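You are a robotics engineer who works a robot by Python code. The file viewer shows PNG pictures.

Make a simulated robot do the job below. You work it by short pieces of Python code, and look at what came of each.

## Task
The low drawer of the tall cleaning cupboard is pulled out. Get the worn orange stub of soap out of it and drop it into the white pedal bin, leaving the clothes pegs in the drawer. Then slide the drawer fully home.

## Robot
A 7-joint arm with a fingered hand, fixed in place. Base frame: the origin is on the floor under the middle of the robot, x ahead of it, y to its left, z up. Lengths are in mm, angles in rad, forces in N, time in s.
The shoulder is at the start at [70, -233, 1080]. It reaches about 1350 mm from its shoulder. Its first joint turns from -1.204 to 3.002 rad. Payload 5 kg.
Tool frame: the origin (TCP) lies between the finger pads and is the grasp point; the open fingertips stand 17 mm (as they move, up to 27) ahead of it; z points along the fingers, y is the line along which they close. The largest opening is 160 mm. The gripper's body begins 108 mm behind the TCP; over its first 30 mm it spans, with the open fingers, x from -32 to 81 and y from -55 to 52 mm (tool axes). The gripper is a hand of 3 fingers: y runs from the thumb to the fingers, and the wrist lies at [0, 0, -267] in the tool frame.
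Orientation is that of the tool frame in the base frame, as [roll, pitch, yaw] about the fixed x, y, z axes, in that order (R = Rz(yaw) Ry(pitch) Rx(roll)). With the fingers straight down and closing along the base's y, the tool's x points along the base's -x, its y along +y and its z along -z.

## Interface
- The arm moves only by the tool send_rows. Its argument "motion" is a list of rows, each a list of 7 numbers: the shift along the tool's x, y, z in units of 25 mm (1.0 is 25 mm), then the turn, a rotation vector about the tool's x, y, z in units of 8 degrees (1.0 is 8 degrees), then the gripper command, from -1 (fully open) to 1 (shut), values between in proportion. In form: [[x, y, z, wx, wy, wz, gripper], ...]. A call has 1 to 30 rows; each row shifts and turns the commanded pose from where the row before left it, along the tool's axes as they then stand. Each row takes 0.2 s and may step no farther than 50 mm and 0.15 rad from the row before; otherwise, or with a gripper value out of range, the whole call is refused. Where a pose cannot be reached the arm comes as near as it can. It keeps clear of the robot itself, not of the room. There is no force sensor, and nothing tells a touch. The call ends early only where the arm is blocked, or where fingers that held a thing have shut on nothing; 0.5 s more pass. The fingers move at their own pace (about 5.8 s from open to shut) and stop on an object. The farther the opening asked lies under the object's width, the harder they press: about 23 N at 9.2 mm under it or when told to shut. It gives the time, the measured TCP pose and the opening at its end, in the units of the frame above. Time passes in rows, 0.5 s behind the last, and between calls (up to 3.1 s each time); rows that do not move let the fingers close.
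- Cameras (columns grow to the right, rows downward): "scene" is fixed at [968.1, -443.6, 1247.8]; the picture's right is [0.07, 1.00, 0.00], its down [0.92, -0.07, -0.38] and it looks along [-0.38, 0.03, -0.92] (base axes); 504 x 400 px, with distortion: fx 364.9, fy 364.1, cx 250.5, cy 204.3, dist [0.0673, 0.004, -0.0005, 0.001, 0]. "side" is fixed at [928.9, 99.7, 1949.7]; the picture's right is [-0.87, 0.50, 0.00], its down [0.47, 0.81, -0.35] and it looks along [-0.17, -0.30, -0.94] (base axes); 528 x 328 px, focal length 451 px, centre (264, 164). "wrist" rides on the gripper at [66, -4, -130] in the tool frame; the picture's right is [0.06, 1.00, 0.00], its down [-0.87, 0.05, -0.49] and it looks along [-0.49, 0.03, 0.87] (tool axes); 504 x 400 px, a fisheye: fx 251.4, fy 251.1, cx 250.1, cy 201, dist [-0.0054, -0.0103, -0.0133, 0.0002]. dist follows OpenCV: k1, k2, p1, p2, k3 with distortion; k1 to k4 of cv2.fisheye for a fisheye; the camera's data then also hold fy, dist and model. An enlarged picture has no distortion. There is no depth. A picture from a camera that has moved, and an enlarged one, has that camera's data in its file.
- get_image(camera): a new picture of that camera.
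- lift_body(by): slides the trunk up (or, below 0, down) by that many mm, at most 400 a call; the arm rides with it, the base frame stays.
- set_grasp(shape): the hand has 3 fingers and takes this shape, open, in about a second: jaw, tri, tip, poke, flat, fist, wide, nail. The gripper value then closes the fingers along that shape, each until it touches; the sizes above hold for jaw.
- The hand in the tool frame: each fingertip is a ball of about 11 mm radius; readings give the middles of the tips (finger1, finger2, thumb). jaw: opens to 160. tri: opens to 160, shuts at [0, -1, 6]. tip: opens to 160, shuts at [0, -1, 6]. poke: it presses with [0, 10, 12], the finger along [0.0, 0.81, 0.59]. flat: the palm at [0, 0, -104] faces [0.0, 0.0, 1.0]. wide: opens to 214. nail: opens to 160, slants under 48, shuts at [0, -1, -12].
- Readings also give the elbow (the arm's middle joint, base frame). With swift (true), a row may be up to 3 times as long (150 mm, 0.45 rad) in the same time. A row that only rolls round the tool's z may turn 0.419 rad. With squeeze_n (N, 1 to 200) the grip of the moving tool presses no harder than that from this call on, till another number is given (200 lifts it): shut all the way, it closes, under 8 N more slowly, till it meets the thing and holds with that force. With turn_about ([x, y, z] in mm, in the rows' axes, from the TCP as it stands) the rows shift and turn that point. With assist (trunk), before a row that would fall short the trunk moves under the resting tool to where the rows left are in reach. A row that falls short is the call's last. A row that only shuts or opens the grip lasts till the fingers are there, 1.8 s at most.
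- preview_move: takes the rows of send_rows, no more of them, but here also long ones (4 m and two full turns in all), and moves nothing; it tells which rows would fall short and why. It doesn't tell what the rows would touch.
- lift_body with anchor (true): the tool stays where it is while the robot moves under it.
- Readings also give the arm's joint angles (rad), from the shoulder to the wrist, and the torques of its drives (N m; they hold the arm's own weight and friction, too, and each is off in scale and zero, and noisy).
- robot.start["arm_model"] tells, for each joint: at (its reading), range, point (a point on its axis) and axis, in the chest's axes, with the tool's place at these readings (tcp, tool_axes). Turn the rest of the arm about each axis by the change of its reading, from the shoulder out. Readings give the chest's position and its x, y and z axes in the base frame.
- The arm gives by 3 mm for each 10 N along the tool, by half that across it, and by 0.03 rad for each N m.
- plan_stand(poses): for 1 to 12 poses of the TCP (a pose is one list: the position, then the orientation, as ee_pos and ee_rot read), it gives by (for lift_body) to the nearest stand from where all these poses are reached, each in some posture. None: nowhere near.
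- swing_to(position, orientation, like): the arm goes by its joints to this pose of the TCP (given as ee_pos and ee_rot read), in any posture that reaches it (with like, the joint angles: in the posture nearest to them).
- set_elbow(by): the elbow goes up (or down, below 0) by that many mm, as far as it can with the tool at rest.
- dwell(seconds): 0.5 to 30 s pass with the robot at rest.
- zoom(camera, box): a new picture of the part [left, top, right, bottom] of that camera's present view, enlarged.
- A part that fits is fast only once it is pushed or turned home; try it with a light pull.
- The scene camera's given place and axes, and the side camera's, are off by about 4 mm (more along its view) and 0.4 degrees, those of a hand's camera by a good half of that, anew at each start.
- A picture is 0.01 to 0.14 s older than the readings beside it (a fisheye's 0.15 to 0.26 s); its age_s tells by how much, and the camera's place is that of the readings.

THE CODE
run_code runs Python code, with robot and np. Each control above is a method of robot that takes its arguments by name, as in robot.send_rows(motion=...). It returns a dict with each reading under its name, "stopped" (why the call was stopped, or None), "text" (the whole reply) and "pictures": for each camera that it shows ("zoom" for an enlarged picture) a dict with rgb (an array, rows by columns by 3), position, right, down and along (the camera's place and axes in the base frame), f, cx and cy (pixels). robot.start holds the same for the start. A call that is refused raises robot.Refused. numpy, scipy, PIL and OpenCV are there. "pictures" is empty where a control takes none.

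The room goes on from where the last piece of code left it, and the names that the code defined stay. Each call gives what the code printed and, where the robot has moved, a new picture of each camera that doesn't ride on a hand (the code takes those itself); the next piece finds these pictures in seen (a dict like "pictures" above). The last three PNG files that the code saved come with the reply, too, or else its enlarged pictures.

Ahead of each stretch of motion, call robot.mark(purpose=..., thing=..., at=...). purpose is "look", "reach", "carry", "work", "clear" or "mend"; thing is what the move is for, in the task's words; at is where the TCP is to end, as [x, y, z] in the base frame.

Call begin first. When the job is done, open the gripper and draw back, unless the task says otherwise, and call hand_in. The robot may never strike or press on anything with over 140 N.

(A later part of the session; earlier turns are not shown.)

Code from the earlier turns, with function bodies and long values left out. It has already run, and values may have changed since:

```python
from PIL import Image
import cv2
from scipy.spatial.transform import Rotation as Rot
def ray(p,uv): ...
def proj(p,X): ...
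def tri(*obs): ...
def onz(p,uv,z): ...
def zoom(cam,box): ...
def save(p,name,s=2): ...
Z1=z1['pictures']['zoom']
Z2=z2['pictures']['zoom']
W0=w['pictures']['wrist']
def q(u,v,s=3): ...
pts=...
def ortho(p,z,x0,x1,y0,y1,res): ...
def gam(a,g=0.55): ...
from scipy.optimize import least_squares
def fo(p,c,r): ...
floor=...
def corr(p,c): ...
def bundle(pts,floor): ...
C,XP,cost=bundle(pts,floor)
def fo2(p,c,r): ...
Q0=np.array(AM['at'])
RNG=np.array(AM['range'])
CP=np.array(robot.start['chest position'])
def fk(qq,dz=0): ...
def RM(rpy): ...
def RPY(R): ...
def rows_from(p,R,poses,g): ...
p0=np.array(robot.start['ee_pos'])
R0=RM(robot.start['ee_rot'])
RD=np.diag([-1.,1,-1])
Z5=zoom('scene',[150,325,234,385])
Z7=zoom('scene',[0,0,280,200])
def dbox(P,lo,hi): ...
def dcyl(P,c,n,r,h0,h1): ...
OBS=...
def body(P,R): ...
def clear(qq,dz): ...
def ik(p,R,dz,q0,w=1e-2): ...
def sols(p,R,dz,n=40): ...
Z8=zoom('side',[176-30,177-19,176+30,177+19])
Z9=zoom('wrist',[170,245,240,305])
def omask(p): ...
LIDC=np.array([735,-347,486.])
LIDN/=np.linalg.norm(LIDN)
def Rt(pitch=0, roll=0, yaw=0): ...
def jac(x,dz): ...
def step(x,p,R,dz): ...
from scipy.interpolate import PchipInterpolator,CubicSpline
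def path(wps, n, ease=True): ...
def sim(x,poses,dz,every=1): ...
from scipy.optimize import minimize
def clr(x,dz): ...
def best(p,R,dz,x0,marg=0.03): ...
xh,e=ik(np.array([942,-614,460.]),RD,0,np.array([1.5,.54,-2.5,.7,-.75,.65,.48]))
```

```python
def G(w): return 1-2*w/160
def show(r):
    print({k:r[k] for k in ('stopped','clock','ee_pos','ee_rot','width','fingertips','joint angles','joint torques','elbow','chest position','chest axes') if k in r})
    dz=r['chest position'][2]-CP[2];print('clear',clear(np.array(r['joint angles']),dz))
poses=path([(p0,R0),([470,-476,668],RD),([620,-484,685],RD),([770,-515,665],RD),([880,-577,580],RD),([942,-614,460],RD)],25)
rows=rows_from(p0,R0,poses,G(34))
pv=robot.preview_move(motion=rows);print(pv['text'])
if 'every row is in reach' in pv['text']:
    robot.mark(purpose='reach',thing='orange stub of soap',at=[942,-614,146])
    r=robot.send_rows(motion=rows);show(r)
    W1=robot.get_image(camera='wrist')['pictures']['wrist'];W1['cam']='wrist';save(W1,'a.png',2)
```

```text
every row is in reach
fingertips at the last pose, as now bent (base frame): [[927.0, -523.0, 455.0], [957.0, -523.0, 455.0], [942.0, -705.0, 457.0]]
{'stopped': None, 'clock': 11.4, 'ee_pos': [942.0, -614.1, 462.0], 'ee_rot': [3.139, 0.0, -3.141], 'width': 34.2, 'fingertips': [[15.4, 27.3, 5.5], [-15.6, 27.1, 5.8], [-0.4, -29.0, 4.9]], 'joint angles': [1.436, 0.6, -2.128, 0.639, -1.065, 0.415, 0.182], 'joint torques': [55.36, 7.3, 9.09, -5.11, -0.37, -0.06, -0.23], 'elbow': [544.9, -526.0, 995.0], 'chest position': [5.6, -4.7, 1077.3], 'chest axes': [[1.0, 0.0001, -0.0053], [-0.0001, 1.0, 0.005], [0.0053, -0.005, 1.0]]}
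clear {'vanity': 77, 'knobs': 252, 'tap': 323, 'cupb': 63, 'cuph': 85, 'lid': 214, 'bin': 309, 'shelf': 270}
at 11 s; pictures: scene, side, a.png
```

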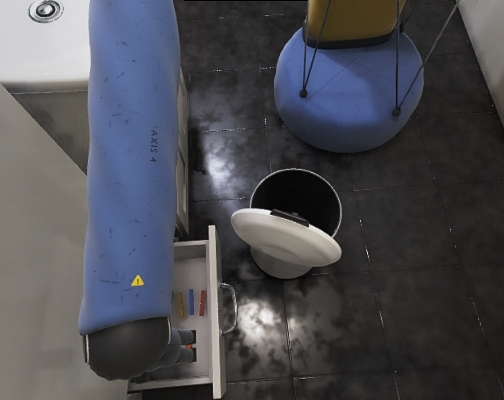

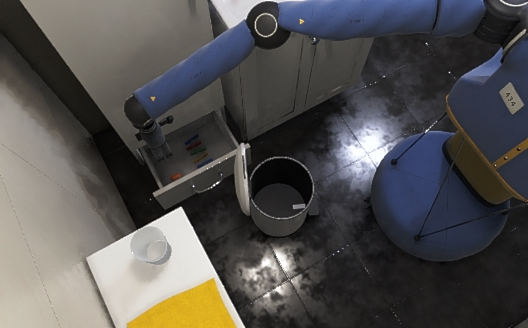

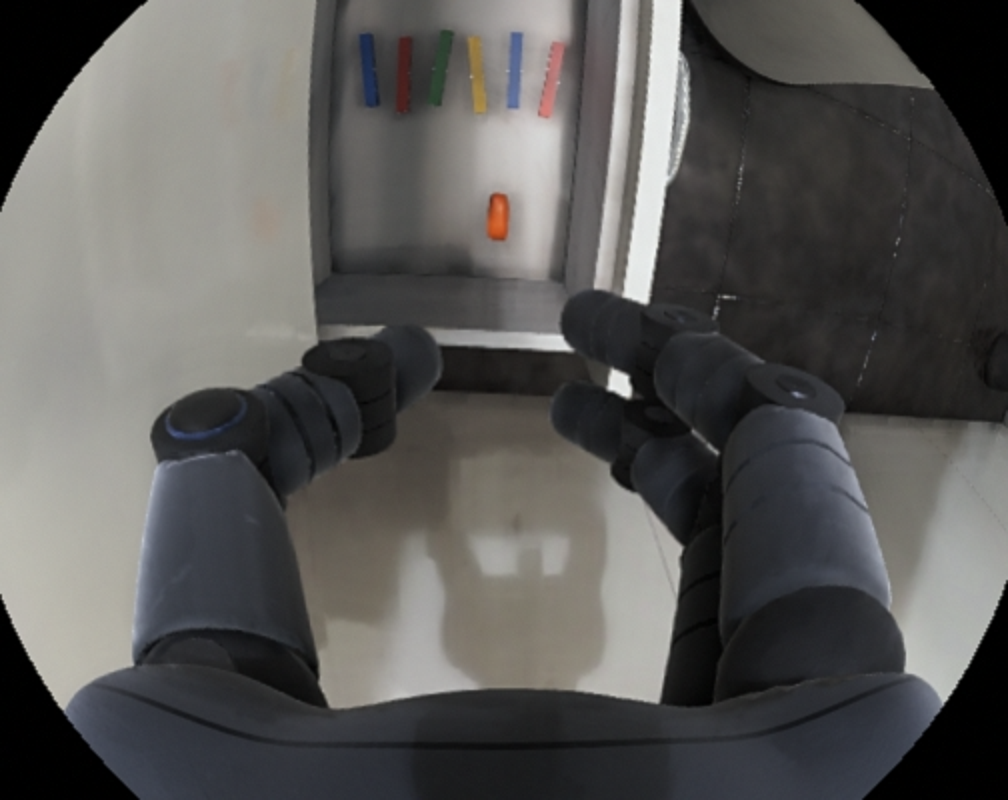

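```python
def state(r): return np.array(r['ee_pos']),RM(r['ee_rot'])
p1,R1=state(r);cW1=corr(W1,C)
def ontool(p,uv,xt,pp,RR):
    o,d=ray(p,uv);o=RR.T@(o-pp);d=RR.T@d;return (o+d*(xt-o[0])/d[0]).round(1)
for n,uv,xt in [('thumb knuckle out',(152,432),12),('thumb knuckle c',(207,413),13),('thumb prox base out',(134,640),3),('thumb dist',(347,355),11),('f knuckle out',(843,410),25),('f knuckle c',(793,388),25),('f base out',(903,650),17),('f dist',(677,318),24),('f tip',(592,321),15),('th tip',(409,357),0)]:
    print(n,ontool(cW1,q(*uv,2),xt,p1,R1))
Z10=robot.zoom(camera='wrist',box=[150,5,350,185])['pictures']['zoom'];Z10['cam']='wrist';save(Z10,'a.png',2)
Z11=zoom('side',[110,80,230,190]);Z11['cam']='side';save(Z11,'b.png',2)
Z12=zoom('side',[200,0,340,90]);Z12['cam']='side';save(Z12,'c.png',2)
print(Z10['f'],Z11['f'],Z12['f'])
```

```text
thumb knuckle out [ 12.  -73.2 -56.8]
thumb knuckle c [ 13.  -62.1 -49.2]
thumb prox base out [   3.   -55.1 -100.1]
thumb dist [ 11.  -39.7 -13.4]
f knuckle out [ 25.   70.9 -55. ]
f knuckle c [ 25.   62.  -46.5]
f base out [  17.    54.7 -107.8]
f dist [24.  48.  -5.5]
f tip [15.  28.  11.5]
th tip [  0.  -27.2  10.8]
448.1 1343.6 1642.1
at 11 s; pictures: a.png, b.png, c.png
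```

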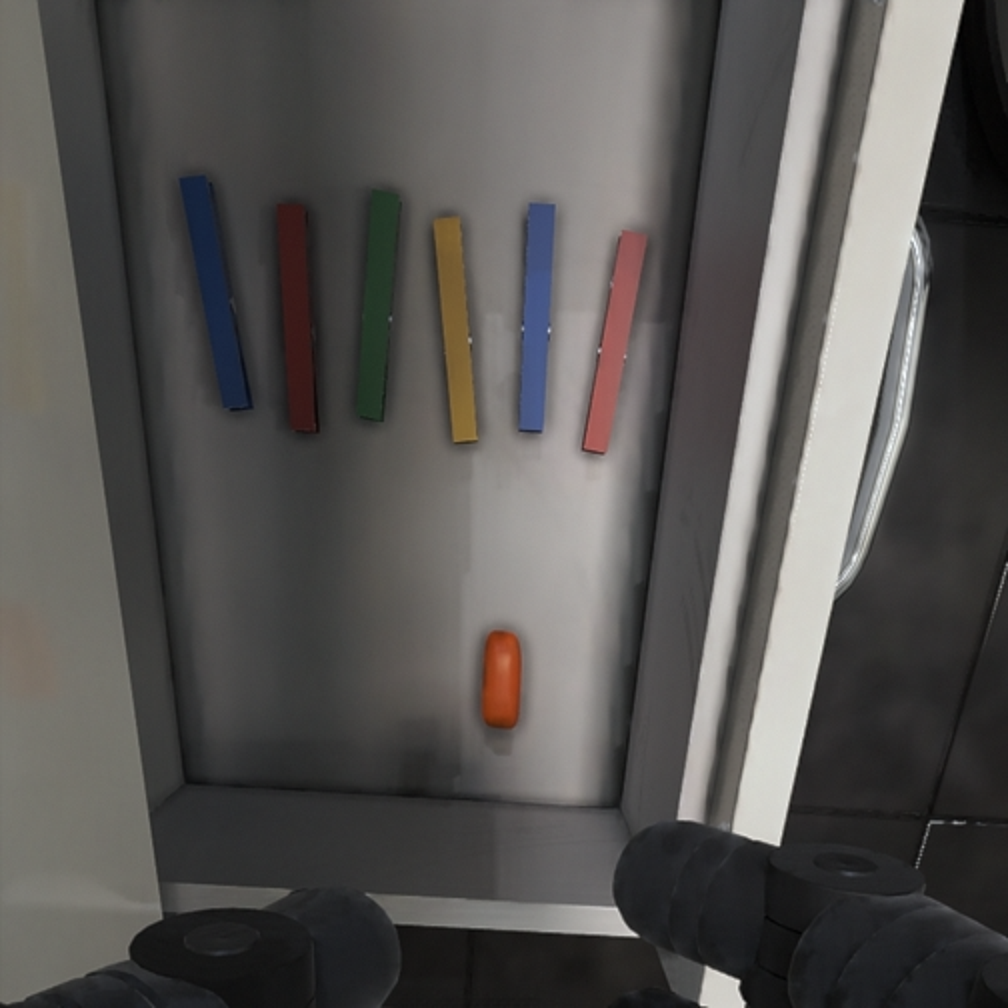

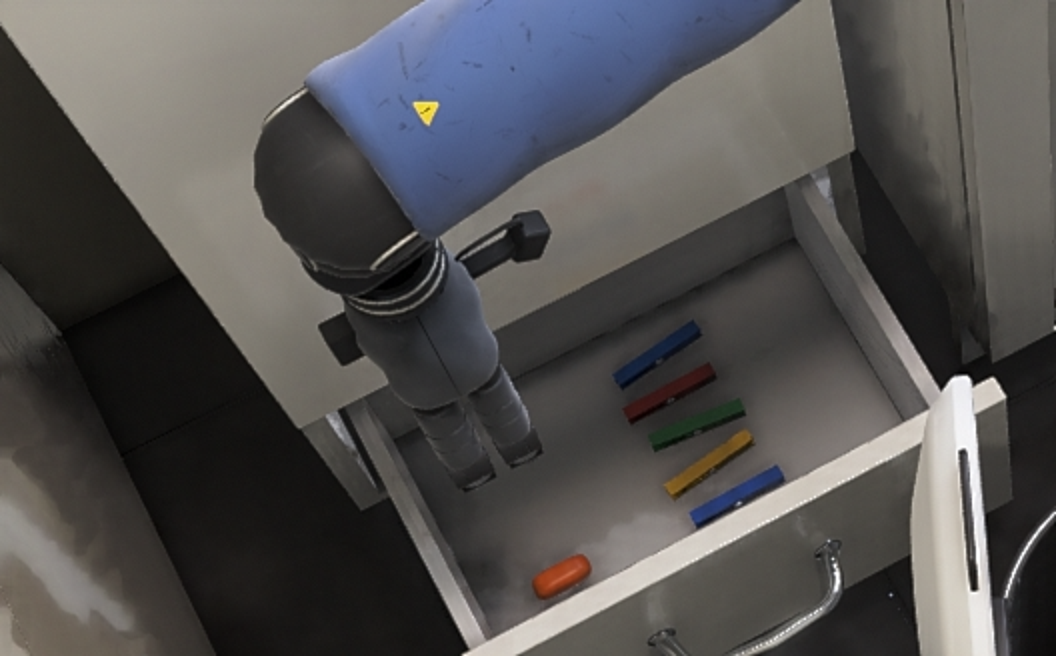

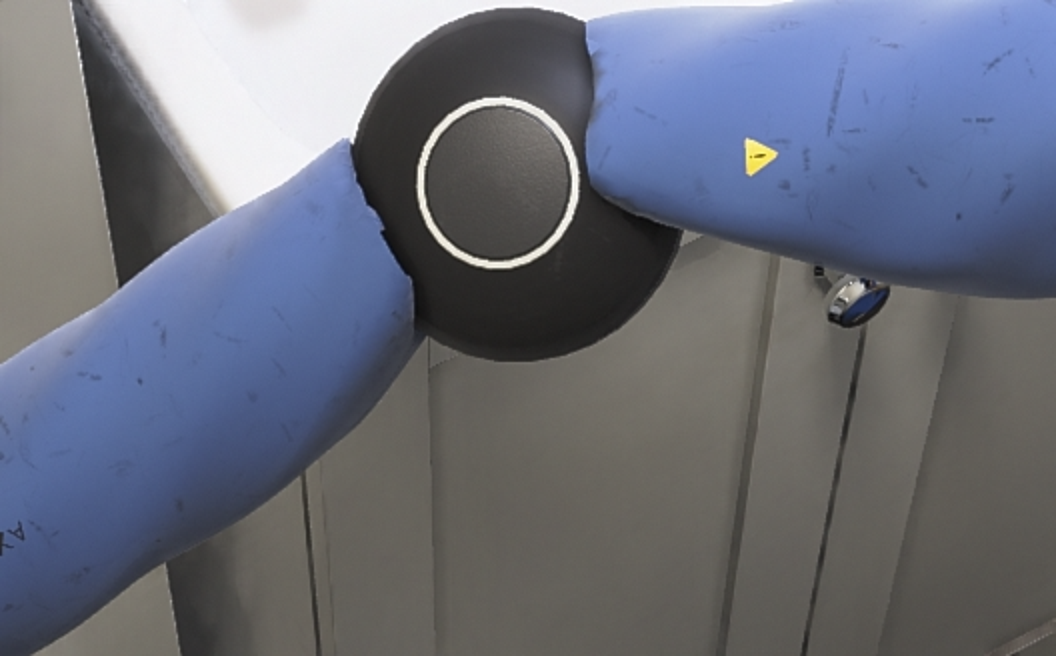

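```python
h=lambda u,v:q(u,v,2)
pts['soap']=[(Z1,q(751,889)),(Z2,q(592,669)),(Z9,h(484,507)),(Z10,h(501.5,679.5))]
pts['peg blue2 far']=[(Z1,q(764,646)),(Z2,q(773,590)),(Z9,h(493,228)),(Z10,h(531,431))]
pts['peg yellow far']=[(Z1,q(701,664)),(Z2,q(740,552)),(Z9,h(383,240)),(Z10,h(465,441))]
pts['peg red2 far']=[(Z1,q(827,654)),(Z9,h(605,250)),(Z10,h(594,451))]
pts['peg green far']=[(Z1,q(611,657)),(Z9,h(217,215)),(Z10,h(370,418))]
pts['peg red1 far']=[(Z1,q(548,676)),(Z9,h(107,229)),(Z10,h(304,430))]
pts['peg blue1 far']=[(Z1,q(486,667)),(Z2,q(669,398)),(Z10,h(235,407))]
pts['peg blue1 near']=[(Z1,q(470,506)),(Z2,q(778,323)),(Z10,h(192,178))]
pts['floor back far']=[(Z1,q(381,1072)),(Z2,q(364,484)),(W0,q(487,848)),(Z10,h(186,783))]
pts['floor front far']=[(Z5,h(705,639)),(Z9,h(669,646)),(Z10,h(620,807))]
pts['handle near']=[(Z1,q(951,453)),(Z2,q(958,633)),(Z9,h(845,200))]
pts['handle far']=[(Z1,q(962,763)),(Z2,q(730,755)),(Z9,h(834,603))]
C,XP,cost=bundle(pts,floor)
print(C.round(4),cost)
for k,v in XP.items(): print(k,v)
cc=lambda p:corr(p,C)
def onax(p,uv,ax,val):
    o,d=ray(cc(p),uv);return (o+d*(val-o[ax])/d[ax]).round(1)
zf=XP['floor front far'][2]
print('floor/front wall',[onax(Z10,h(*a),2,zf) for a in ((720,5),(672,400),(620,807))])
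yw=XP['floor front far'][1]
print('front wall top inner edge',[onax(Z10,h(*a),1,yw) for a in ((803,5),(740,400),(678,818))])
print('far wall top inner edge',[onax(Z10,h(*a),0,XP['floor front far'][0]) for a in ((165,883),(615,906))])
print('panel inner top edge',[onax(Z10,h(*a),2,295) for a in ((886,5),(810,410),(731,828))])
print('soap ends',onax(Z10,h(503,631),2,133),onax(Z10,h(500,728),2,133),onax(Z5,h(467,269),2,133),onax(Z5,h(474,470),2,133))
print('block',[ontool(cc(Z11),h(*a),-45,p1,R1) for a in ((319,326),(343,366))])
o,d=ray(cc(Z11),h(343,366));X=o+d*(-607-o[1])/d[1];print(R1.T@(X-p1))
o,d=ray(cc(Z11),h(319,326));X=o+d*(-621-o[1])/d[1];print(R1.T@(X-p1))
```

```text
[-0.4283  2.1836  4.7649  0.0029  0.0004  0.0029  2.2115 -0.0245 -1.5504 -0.002   0.0035 -0.0002 -0.1351  0.2403 -0.7745 -0.0001  0.0005  0.0025] 50.60566803210143
soap [ 942.4 -613.4  137.7]
front top near in [ 629.8 -535.1  295.6]
front top near out [ 629.7 -518.5  294.4]
front top far in [1046.1 -535.6  295.8]
front top far out [1046.2 -518.2  294.2]
front bot far out [1046.8 -518.6  103.2]
floor back near [ 671.9 -776.   118.3]
floor back far [1002.9 -772.3  129. ]
handle near [ 774.2 -515.9  199.2]
handle far [ 902.3 -516.4  199.9]
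handle mid [ 841.5 -477.3  194.5]
door bot near [ 630.5 -728.3  301.6]
peg blue1 far [ 841.5 -731.2  137. ]
peg blue1 near [ 770.7 -740.6  139.3]
peg blue2 far [ 842.6 -606.7  139.5]
peg yellow far [ 847.9 -634.3  139.8]
peg red2 far [ 848.2 -579.2  139.6]
peg green far [ 842.2 -674.6  139.7]
peg red1 far [ 848.1 -702.3  140. ]
floor front far [1003.6 -562.4  128.3]
f00 [ 121.2 -321.7    0. ]
f10 [ 424.7 -321.9    0. ]
f11 [424.9 -18.5  -0. ]
f12 [425.5 284.1  -0. ]
f21 [728.1 -18.3   0. ]
f20 [ 728.5 -320.9    0. ]
f02 [121.4 283.4  -0. ]
floor/front wall [array([ 709.3, -547.7,  128.3]), array([ 827.2, -547.3,  128.3]), array([1002.5, -548. ,  128.3])]
front wall top inner edge [array([ 783.7, -562.4,  336.9]), array([ 848.5, -562.4,  335.3]), array([ 947.7, -562.4,  339.2])]
far wall top inner edge [array([1003.6, -737.8,  268.9]), array([1003.6, -565.8,  267. ])]
panel inner top edge [array([ 767.2, -534.2,  295. ]), array([ 845.1, -534.2,  295. ]), array([ 962.4, -534.4,  295. ])]
soap ends [ 921.4 -614.   133. ] [ 965.5 -612.9  133. ] [ 920.5 -615.1  133. ] [ 964.1 -613.9  133. ]
block [array([ -45. ,   28. , -215.5]), array([ -45. ,   38.1, -183.8])]
[ -47.67809214    7.39566626 -124.92880422]
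[ -47.96023909   -6.53424934 -152.04425579]
at 11 s; pictures: none, as the robot has not moved
```

```python
del pts['floor front far']
C,XP,cost=bundle(pts,floor)
print(C.round(4),cost)
for k in ('soap','floor back far','peg blue2 far','peg red2 far','front top far in','handle near','handle far','door bot near'): print(k,XP[k])
print('wall',[onax(Z10,h(*a),2,128) for a in ((720,5),(672,400),(620,807))])
Z13=zoom('scene',[150,315,234,381]);Z13['cam']='scene';save(Z13,'a.png',2)
Z14=robot.zoom(camera='wrist',box=[260,120,450,290])['pictures']['zoom'];Z14['cam']='wrist'
def over(p,P,name,s=2,g=.7):
    im=cv2.resize(gam(p['rgb'],g),None,fx=s,fy=s,interpolation=cv2.INTER_CUBIC)
    for u,v in proj(cc(p),P): cv2.drawMarker(im,(int(round((u+.5)*s-.5)),int(round((v+.5)*s-.5))),(0,255,0),cv2.MARKER_CROSS,7,1)
    Image.fromarray(im).save(name)
T=np.array(r['fingertips'])
over(Z14,p1+T@R1.T,'b.png')
over(Z13,p1+np.array([[x,y,-50] for x in (-30,0,30) for y in (60,70,80)])@R1.T,'a.png')
over(W0,p0+np.array(robot.start['fingertips'])@R0.T,'c.png',2)
for n,uv,xt in [('f knuckle c',(1280,606),25),('f knuckle out',(1350,642),25),('f dist',(1214,510),24)]:
    print(n,ontool(cc(W0),q(*uv),xt,p0,R0))
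```

```text
[-0.4501  1.7918  4.1972  0.0027  0.0005  0.0028  2.1909  0.0309 -2.2037 -0.002   0.0036 -0.0003 -0.1598  0.2591 -0.7089  0.0004  0.0005  0.0027] 15.965279078914483
soap [ 942.3 -613.4  137.1]
floor back far [1003.  -772.5  128.1]
peg blue2 far [ 842.4 -606.7  139.1]
peg red2 far [ 848.  -579.2  139.2]
front top far in [1046.2 -535.7  295.2]
handle near [ 774.1 -515.9  198.8]
handle far [ 902.2 -516.4  199.4]
door bot near [ 630.3 -728.4  301.5]
wall [array([ 709. , -547.6,  128. ]), array([ 827. , -547.2,  128. ]), array([1002.4, -547.9,  128. ])]
f knuckle c [ 25.   78.4 -52. ]
f knuckle out [ 25.   86.9 -61.7]
f dist [ 24.   92.5 -10. ]
at 11 s; pictures: b.png, a.png, c.png
```

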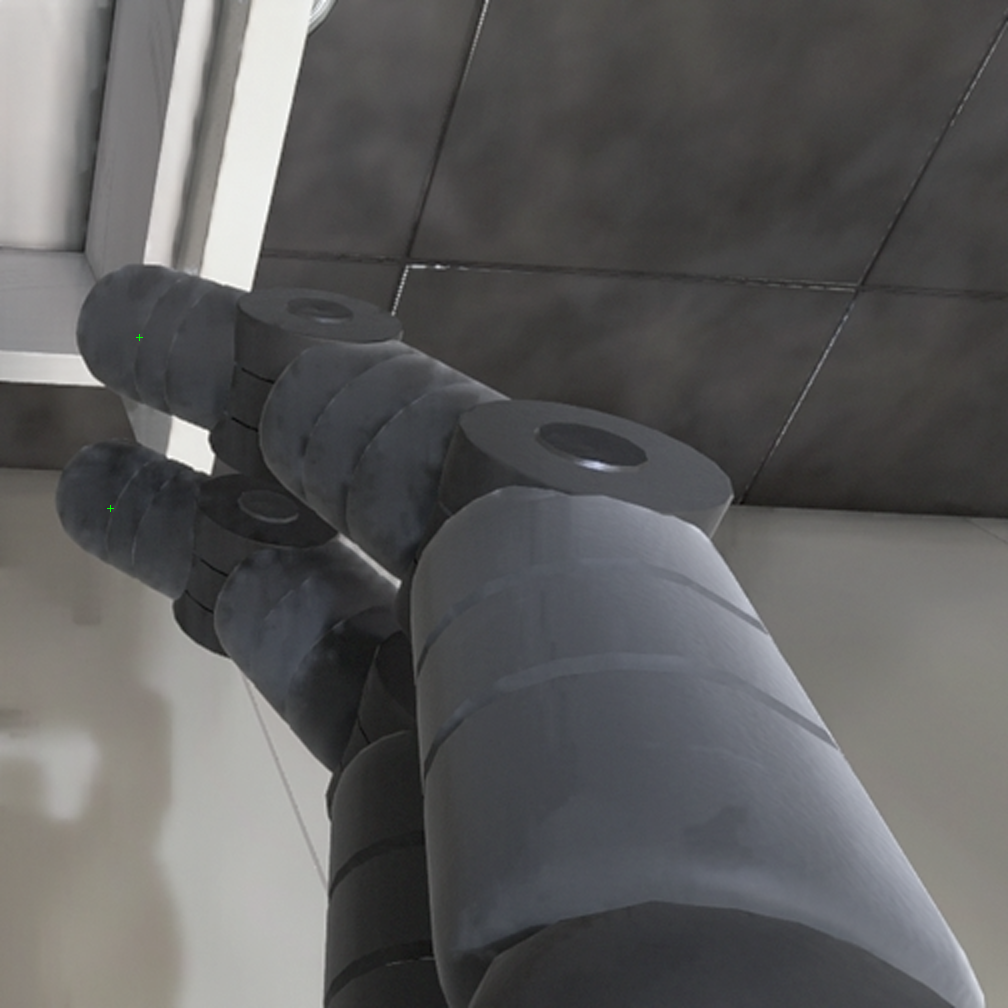

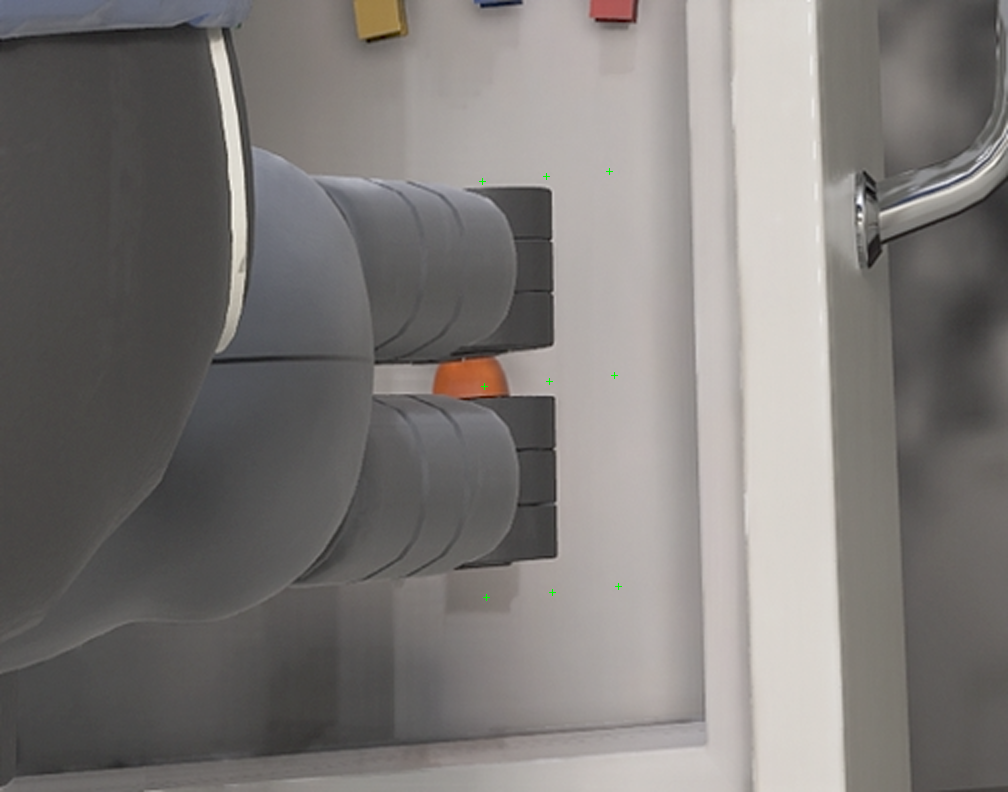

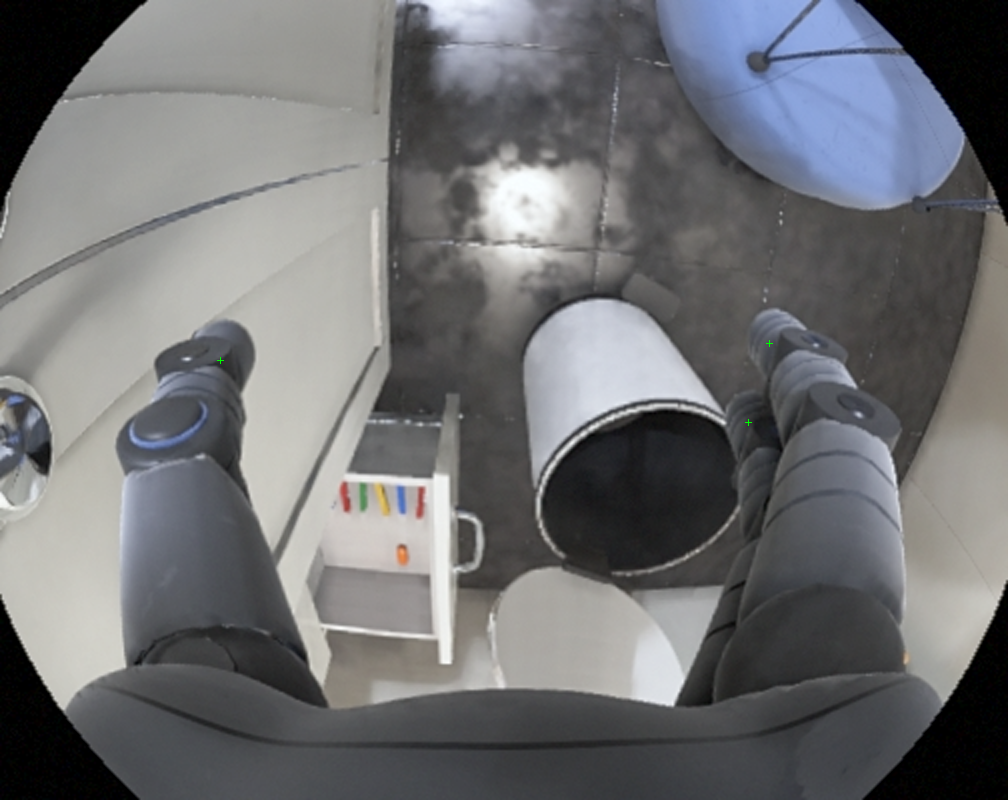

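```python
def body(P,R):
    segs=[(P[1],P[3],55),(P[3],P[3]+1e-3,63),(P[3],P[4],50),(P[4],P[5],47),(P[5],P[7]-R[:,2]*140,45),(P[7]-R[:,2]*140,P[7]-R[:,2]*50,55)]
    S=[];r=[]
    for a,b,rr in segs:
        n=max(2,int(np.linalg.norm(a-b)/20));S+=list(np.linspace(a,b,n));r+=[rr]*n
    for t,rr in (([66,-4,-135],22),([15,61,-52],16),([-15,61,-52],16),([0,-62,-52],16),([0,0,-8],25)):
        S.append(P[7]+R@t);r.append(rr)
    return np.array(S),np.array(r)
x1=np.array(r['joint angles']);print(fk(x1,0)[0][[3,7]].round(1))
RG=Rt(0,2.5,1.4)
print(RG.round(3))
x2=sim(x1,path([(p1,R1),([942.5,-630,448],RG)],4),0,4)
for dz in (-140,-200,-260): print(dz,clear(x2,dz))
x3=sim(x2,path([([942.5,-630,188],RG),([942.5,-624,145],RG)],4),-260,2)
print(robot.preview_move(motion=rows_from(p1,R1,[([942.5,-630,448],RG),([942.5,-624,403],RG)],G(56)))['text'])
Z7['cam']='scene'
for z in (800,820,850): print('basin front edge',onax(Z7,h(447,5),2,z),onax(Z7,h(415,240),2,z),onax(Z7,h(396,323),2,z))
```

```text
[[ 543.6 -523.4  994.8]
 [ 938.5 -610.8  470.5]]
[[-1.    -0.024 -0.001]
 [-0.024  0.999  0.044]
 [ 0.     0.044 -0.999]]
[ 942. -630.  448.] [ 1.36  0.52 -2.21  0.41 -1.03  0.62  0.09] el [ 557. -484.  954.] w [ 937. -591.  794.] 0.0 {'cupb': 18}
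-140 {'vanity': 60, 'knobs': 156, 'tap': 367, 'cupb': 18, 'cuph': 153, 'lid': 139, 'bin': 271, 'shelf': 327}
-200 {'vanity': 60, 'knobs': 132, 'tap': 377, 'cupb': 18, 'cuph': 189, 'lid': 94, 'bin': 271, 'shelf': 356}
-260 {'vanity': 60, 'knobs': 123, 'tap': 393, 'cupb': 18, 'cuph': 224, 'lid': 55, 'bin': 251, 'shelf': 391}
[ 942. -627.  166.] [ 1.32  0.48 -2.25  0.34 -1.    0.67  0.1 ] el [ 560. -466.  672.] w [ 935. -584.  509.] 0.1 {'cupb': 21, 'lid': 31}
[ 942. -624.  145.] [ 1.28  0.44 -2.32  0.27 -0.94  0.75  0.15] el [ 560. -447.  647.] w [ 932. -576.  483.] 0.0 {'cupb': 24, 'lid': 5}
every row is in reach
fingertips at the last pose, as now bent (base frame): [[927.0, -597.0, 398.0], [957.0, -596.0, 398.0], [943.0, -652.0, 397.0]]
basin front edge [ 403.6 -611.6  800. ] [ 542.1 -617.5  800. ] [ 585.3 -622.4  800. ]
basin front edge [ 429.1 -604.1  820. ] [ 561.3 -609.6  820. ] [ 602.6 -614.4  820. ]
basin front edge [ 467.3 -592.7  850. ] [ 590.2 -597.9  850. ] [ 628.5 -602.3  850. ]
at 11 s; pictures: scene, side
```

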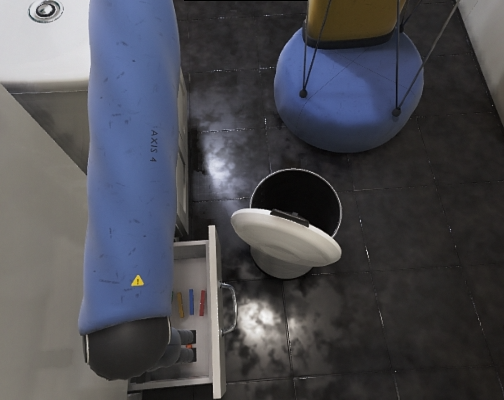

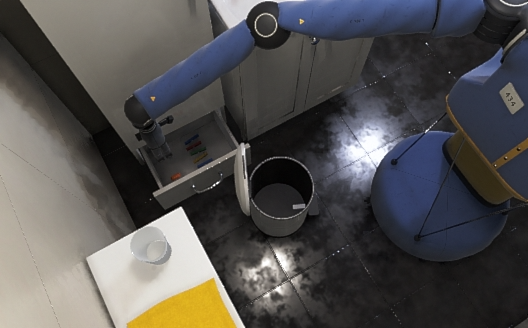

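```python
OFF=p1-fk(x1,0)[0][7]
def simo(x,poses,dz,every=1): return sim(x,[(np.array(p)-OFF,R) for p,R in poses],dz,every)
RG=Rt(0,2.2,1.4)
for H,dz in ((458,-275),(462,-282)):
    x2=simo(x1,path([(p1,R1),([942.5,-630,H],RG)],4),0,4)
    print(clear(x2,dz))
    x3=simo(x2,path([([942.5,-630,H+dz],RG),([942.5,-625,145],RG)],4),dz,2)
```

```text
[ 939. -627.  467.] [ 1.41  0.57 -2.17  0.53 -1.06  0.53  0.1 ] el [ 549. -510.  980.] w [ 933. -593.  816.] 0.1 {'cupb': 22}
{'vanity': 37, 'knobs': 103, 'tap': 365, 'cupb': 22, 'cuph': 202, 'lid': 74, 'bin': 264, 'shelf': 396}
[ 939. -624.  173.] [ 1.38  0.55 -2.17  0.48 -1.04  0.55  0.11] el [ 552. -498.  689.] w [ 933. -588.  521.] 0.2 {'vanity': 48, 'cupb': 24, 'lid': 57}
[ 939. -622.  154.] [ 1.35  0.52 -2.19  0.42 -1.02  0.58  0.11] el [ 555. -484.  671.] w [ 932. -583.  501.] 0.1 {'vanity': 61, 'cupb': 27, 'lid': 37}
[ 939. -627.  471.] [ 1.42  0.58 -2.16  0.54 -1.06  0.53  0.11] el [ 548. -512.  984.] w [ 933. -593.  820.] 0.1 {'cupb': 22}
{'vanity': 34, 'knobs': 101, 'tap': 363, 'cupb': 22, 'cuph': 203, 'lid': 73, 'bin': 262, 'shelf': 399}
[ 939. -624.  171.] [ 1.39  0.55 -2.17  0.5  -1.04  0.54  0.11] el [ 551. -502.  687.] w [ 933. -589.  520.] 0.2 {'vanity': 44, 'cupb': 24, 'lid': 58}
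[ 939. -622.  154.] [ 1.36  0.53 -2.18  0.45 -1.02  0.57  0.11] el [ 554. -490.  671.] w [ 933. -585.  501.] 0.1 {'vanity': 56, 'cupb': 27, 'lid': 41}
at 11 s; pictures: none, as the robot has not moved
```

```python
robot.mark(purpose='reach',thing='orange stub of soap',at=[942.5,-624,146])
r=robot.send_rows(motion=rows_from(p1,R1,path([(p1,R1),([942.5,-629,458],RG)],3),G(56)));show(r)
c=clear(np.array(r['joint angles']),-278);print(c)
if r['stopped'] is None and c['vanity']>15 and c['lid']>20 and abs(r['ee_pos'][1]+629)<3 and r['ee_pos'][2]>452:
    r=robot.lift_body(by=-276);show(r)
    W2=robot.get_image(camera='wrist')['pictures']['wrist'];W2['cam']='wrist';save(W2,'a.png',2)
    Z15=zoom('scene',[150,315,234,381]);Z15['cam']='scene';save(Z15,'b.png',2)
```

```text
{'stopped': None, 'clock': 12.3, 'ee_pos': [942.3, -628.5, 458.3], 'ee_rot': [3.104, -0.003, -3.119], 'width': 56.0, 'fingertips': [[15.4, 37.8, 7.0], [-14.7, 38.2, 7.0], [0.4, -39.7, 4.6]], 'joint angles': [1.415, 0.578, -2.155, 0.545, -1.058, 0.51, 0.112], 'joint torques': [56.11, 9.71, 7.59, -5.47, -0.27, -0.19, -0.2], 'elbow': [548.2, -514.1, 983.8], 'chest position': [5.9, -4.7, 1077.3], 'chest axes': [[1.0, 0.0, -0.0055], [0.0, 1.0, 0.005], [0.0055, -0.005, 1.0]]}
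clear {'vanity': 77, 'knobs': 258, 'tap': 336, 'cupb': 24, 'cuph': 88, 'lid': 214, 'bin': 312, 'shelf': 290}
{'vanity': 33, 'knobs': 100, 'tap': 361, 'cupb': 24, 'cuph': 200, 'lid': 74, 'bin': 263, 'shelf': 397}
{'stopped': None, 'clock': 16.1, 'ee_pos': [941.4, -628.9, 182.0], 'ee_rot': [3.106, -0.003, -3.122], 'width': 55.8, 'fingertips': [[15.4, 37.8, 7.0], [-14.7, 38.2, 7.0], [0.4, -39.7, 4.6]], 'joint angles': [1.422, 0.574, -2.192, 0.55, -1.033, 0.534, 0.136], 'joint torques': [56.57, 7.92, 7.43, -4.88, -0.18, -0.03, -0.3], 'elbow': [551.2, -513.8, 709.1], 'chest position': [3.9, -4.3, 803.7], 'chest axes': [[1.0, 0.0001, -0.0054], [0.0, 1.0, 0.005], [0.0054, -0.005, 1.0]]}
clear {'vanity': 35, 'knobs': 102, 'tap': 361, 'cupb': 23, 'cuph': 197, 'lid': 75, 'bin': 265, 'shelf': 395}
at 16 s; pictures: scene, side, a.png, b.png
```

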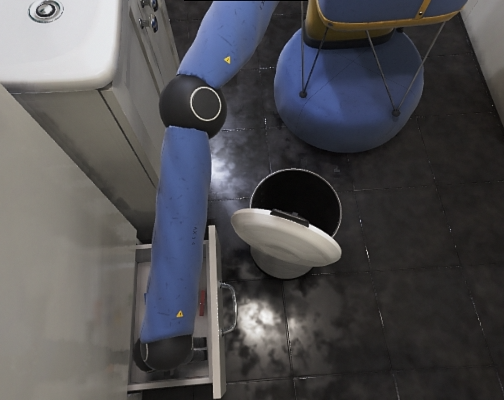

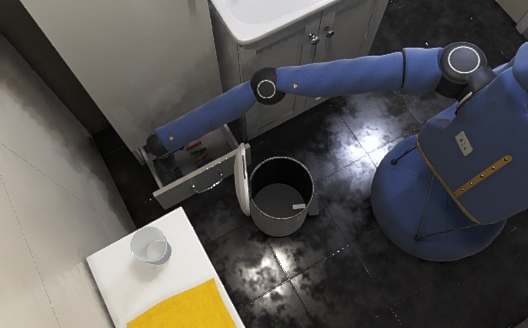

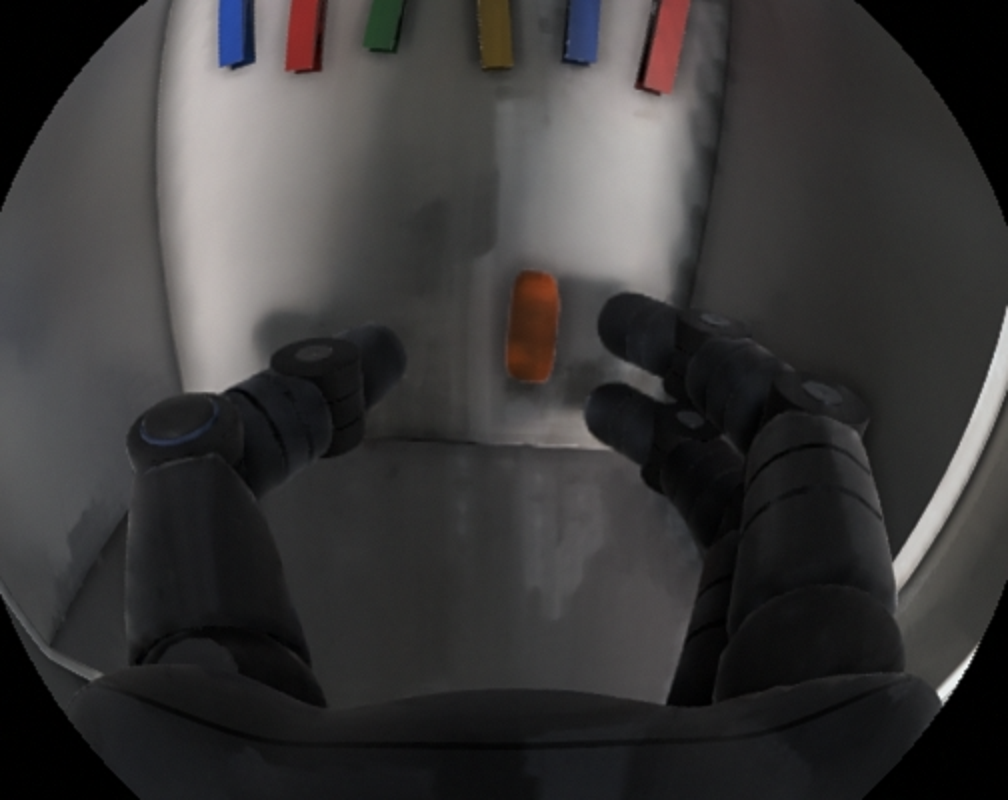

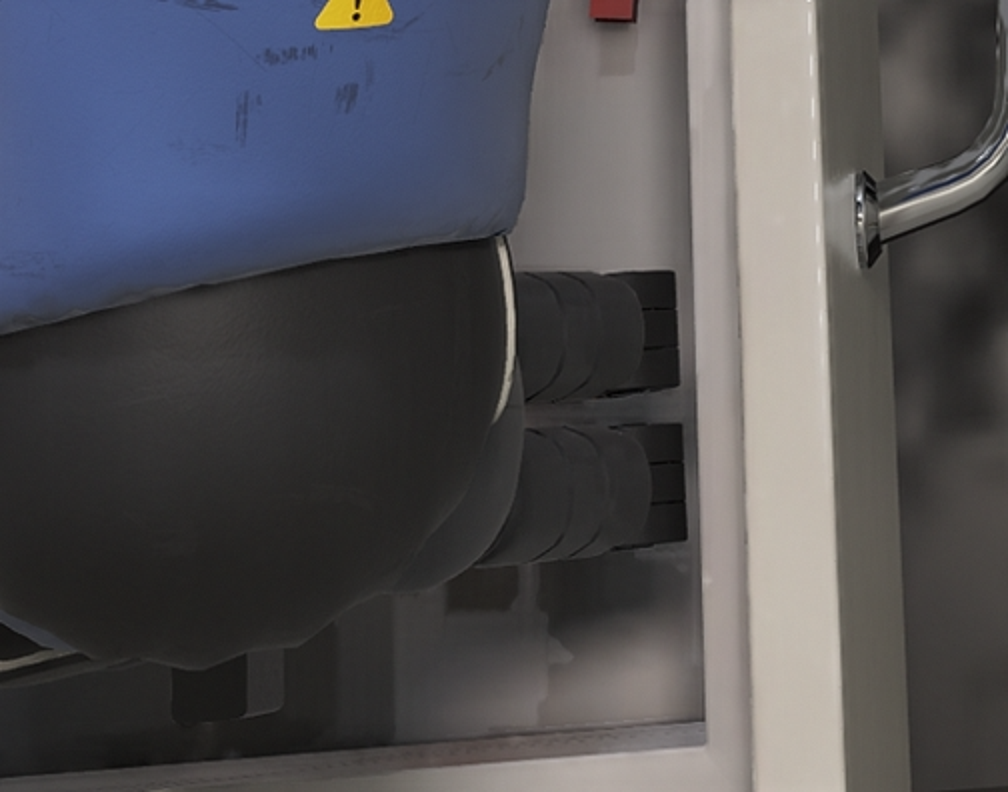

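```python
p2,R2=state(r)
Z16=robot.zoom(camera='wrist',box=[170,100,360,250])['pictures']['zoom'];Z16['cam']='wrist'
over(Z16,np.r_[p2+np.array(r['fingertips'])@R2.T,[XP['soap']]],'a.png')
hh=omask(Z16);rc=cv2.minAreaRect(hh);print(rc)
pts['soap'].append((Z16,rc[0]))
pts['peg red2 far'].append((W2,h(657,91)));pts['peg blue2 far'].append((W2,h(581,61)));pts['peg yellow far'].append((W2,h(497,67)));pts['peg green far'].append((W2,h(379,49)));pts['peg red1 far'].append((W2,h(300,69)));pts['peg blue1 far'].append((W2,h(231,64)))
C,XP,cost=bundle(pts,floor);print(C.round(4),cost)
for k in ('soap','floor back far','peg blue2 far','peg red2 far','peg yellow far'): print(k,XP[k])
for z in (124,126,128,130):
    print(z,'far edge',onax(W2,h(500,445),2,z),onax(Z10,h(500,801),2,z),onax(Z9,h(484,638),2,z),onax(Z5,h(474,656),2,z))
print('wall',[onax(W2,h(*a),2,128) for a in ((728,50),(712,180),(693,300))])
print('knuckle',onax(Z15,h(681,400),2,235),'wall top',onax(Z15,h(696,400),2,268))
# superellipsoid fit of the soap
def se(v):
    cx,cy,cz,a,b,c,yw,n=v
    U=np.random.default_rng(1).normal(size=(3000,3));U/=(np.abs(U)**n).sum(1)[:,None]**(1/n)
    return (U*[a,b,c])@Rot.from_euler('z',yw).as_matrix().T+[cx,cy,cz]
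ang=np.linspace(0,2*np.pi,16,endpoint=False);D=np.stack([np.cos(ang),np.sin(ang)])
views=[(cc(p),(omask(p)@D).max(0)+.3) for p in (Z5,Z8,Z9,Z10,Z16)]
def rs(v):
    X=se(v);o=[]
    for p,s in views:
        e=((proj(p,X)@D).max(0)-s)*np.linalg.norm(v[:3]-p['position'])/p['f']
        m=D.T@(D@e)/8;o+=[e-m,m*.3]
    return np.concatenate(o)
s=least_squares(rs,[942,-613.5,136,22,9.3,8,.02,3.],diff_step=1e-4,x_scale=[1,1,1,1,1,1,.02,.2]);print(s.x.round(3),s.cost)
```

```text
((248.1903839111328, 233.50454711914062), (53.58005142211914, 132.6766815185547), 1.3639274835586548)
[-0.2774  1.9142  4.3014  0.0025 -0.0004  0.0023  2.4115  0.2062 -1.4865 -0.0016  0.0031 -0.0008  0.3129  0.4374 -0.685   0.0002 -0.0013  0.0012] 22.774725257642885
soap [ 941.9 -613.7  138.3]
floor back far [1003.3 -773.   128.8]
peg blue2 far [ 842.8 -607.5  139.5]
peg red2 far [ 848.5 -580.   139.4]
peg yellow far [ 848.4 -635.1  139.6]
124 far edge [1005.7 -620.9  124. ] [1004.4 -611.2  124. ] [1008.9 -618.6  124. ] [1003.8 -616.2  124. ]
126 far edge [1004.4 -621.   126. ] [1003.8 -611.2  126. ] [1006.5 -618.2  126. ] [1003.8 -615.9  126. ]
128 far edge [1003.  -621.2  128. ] [1003.3 -611.2  128. ] [1004.2 -617.8  128. ] [1003.7 -615.6  128. ]
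130 far edge [1001.7 -621.4  130. ] [1002.7 -611.3  130. ] [1001.8 -617.3  130. ] [1003.6 -615.3  130. ]
wall [array([ 821.6, -548.8,  128. ]), array([ 877.4, -549.2,  128. ]), array([ 927.9, -547.6,  128. ])]
knuckle [ 938.2 -554.8  235. ] wall top [ 939.4 -548.1  268. ]
[ 943.344 -614.079  137.074   21.398    8.672    8.451    0.047    3.814] 15.386130522045745
at 16 s; pictures: a.png
```

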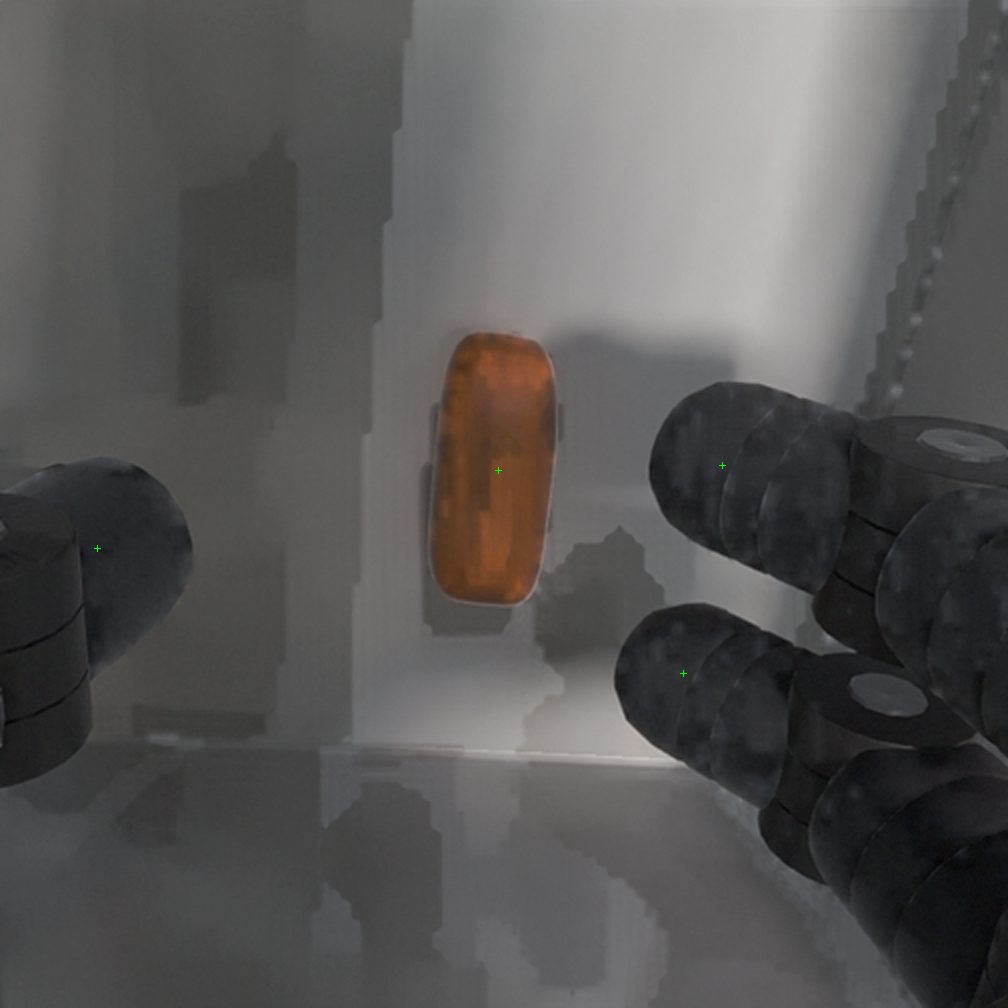

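```python
RG=Rt(0,2.2,1.8)
pa=np.array([942.8,-627.7,146.3]);pb=np.array([942.8,-618,145.8])
A=path([(p2,R2),(pa,RG)],5);B=path([(pa,RG),(pb,RG)],7,ease=False)
rows=rows_from(p2,R2,A+B+[B[-1]],[G(56)]*5+[1.]*8)
robot.mark(purpose='reach',thing='orange stub of soap',at=pb.tolist())
r=robot.send_rows(motion=rows,squeeze_n=9);show(r)
W3=robot.get_image(camera='wrist')['pictures']['wrist'];W3['cam']='wrist'
Z17=robot.zoom(camera='wrist',box=[170,100,360,250])['pictures']['zoom'];Z17['cam']='wrist'
p3,R3=state(r);over(Z17,p3+np.array(r['fingertips'])@R3.T,'a.png');save(W3,'b.png')
```

```text
{'stopped': None, 'clock': 19.2, 'ee_pos': [943.6, -618.3, 148.0], 'ee_rot': [3.108, 0.007, -3.11], 'width': 10.8, 'fingertips': [[14.9, 13.7, 6.1], [-15.3, 13.1, 6.7], [0.3, -24.2, 4.8]], 'joint angles': [1.363, 0.536, -2.192, 0.483, -0.995, 0.548, 0.136], 'joint torques': [52.46, 8.92, 6.71, -3.59, -0.2, 0.27, -0.29], 'elbow': [553.3, -492.6, 682.6], 'chest position': [3.6, -3.9, 803.7], 'chest axes': [[1.0, 0.0, -0.0049], [0.0, 1.0, 0.0045], [0.0049, -0.0045, 1.0]]}
clear {'vanity': 53, 'knobs': 115, 'tap': 389, 'cupb': 31, 'cuph': 229, 'lid': 44, 'bin': 229, 'shelf': 407}
at 19 s; pictures: scene, side, a.png, b.png
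```

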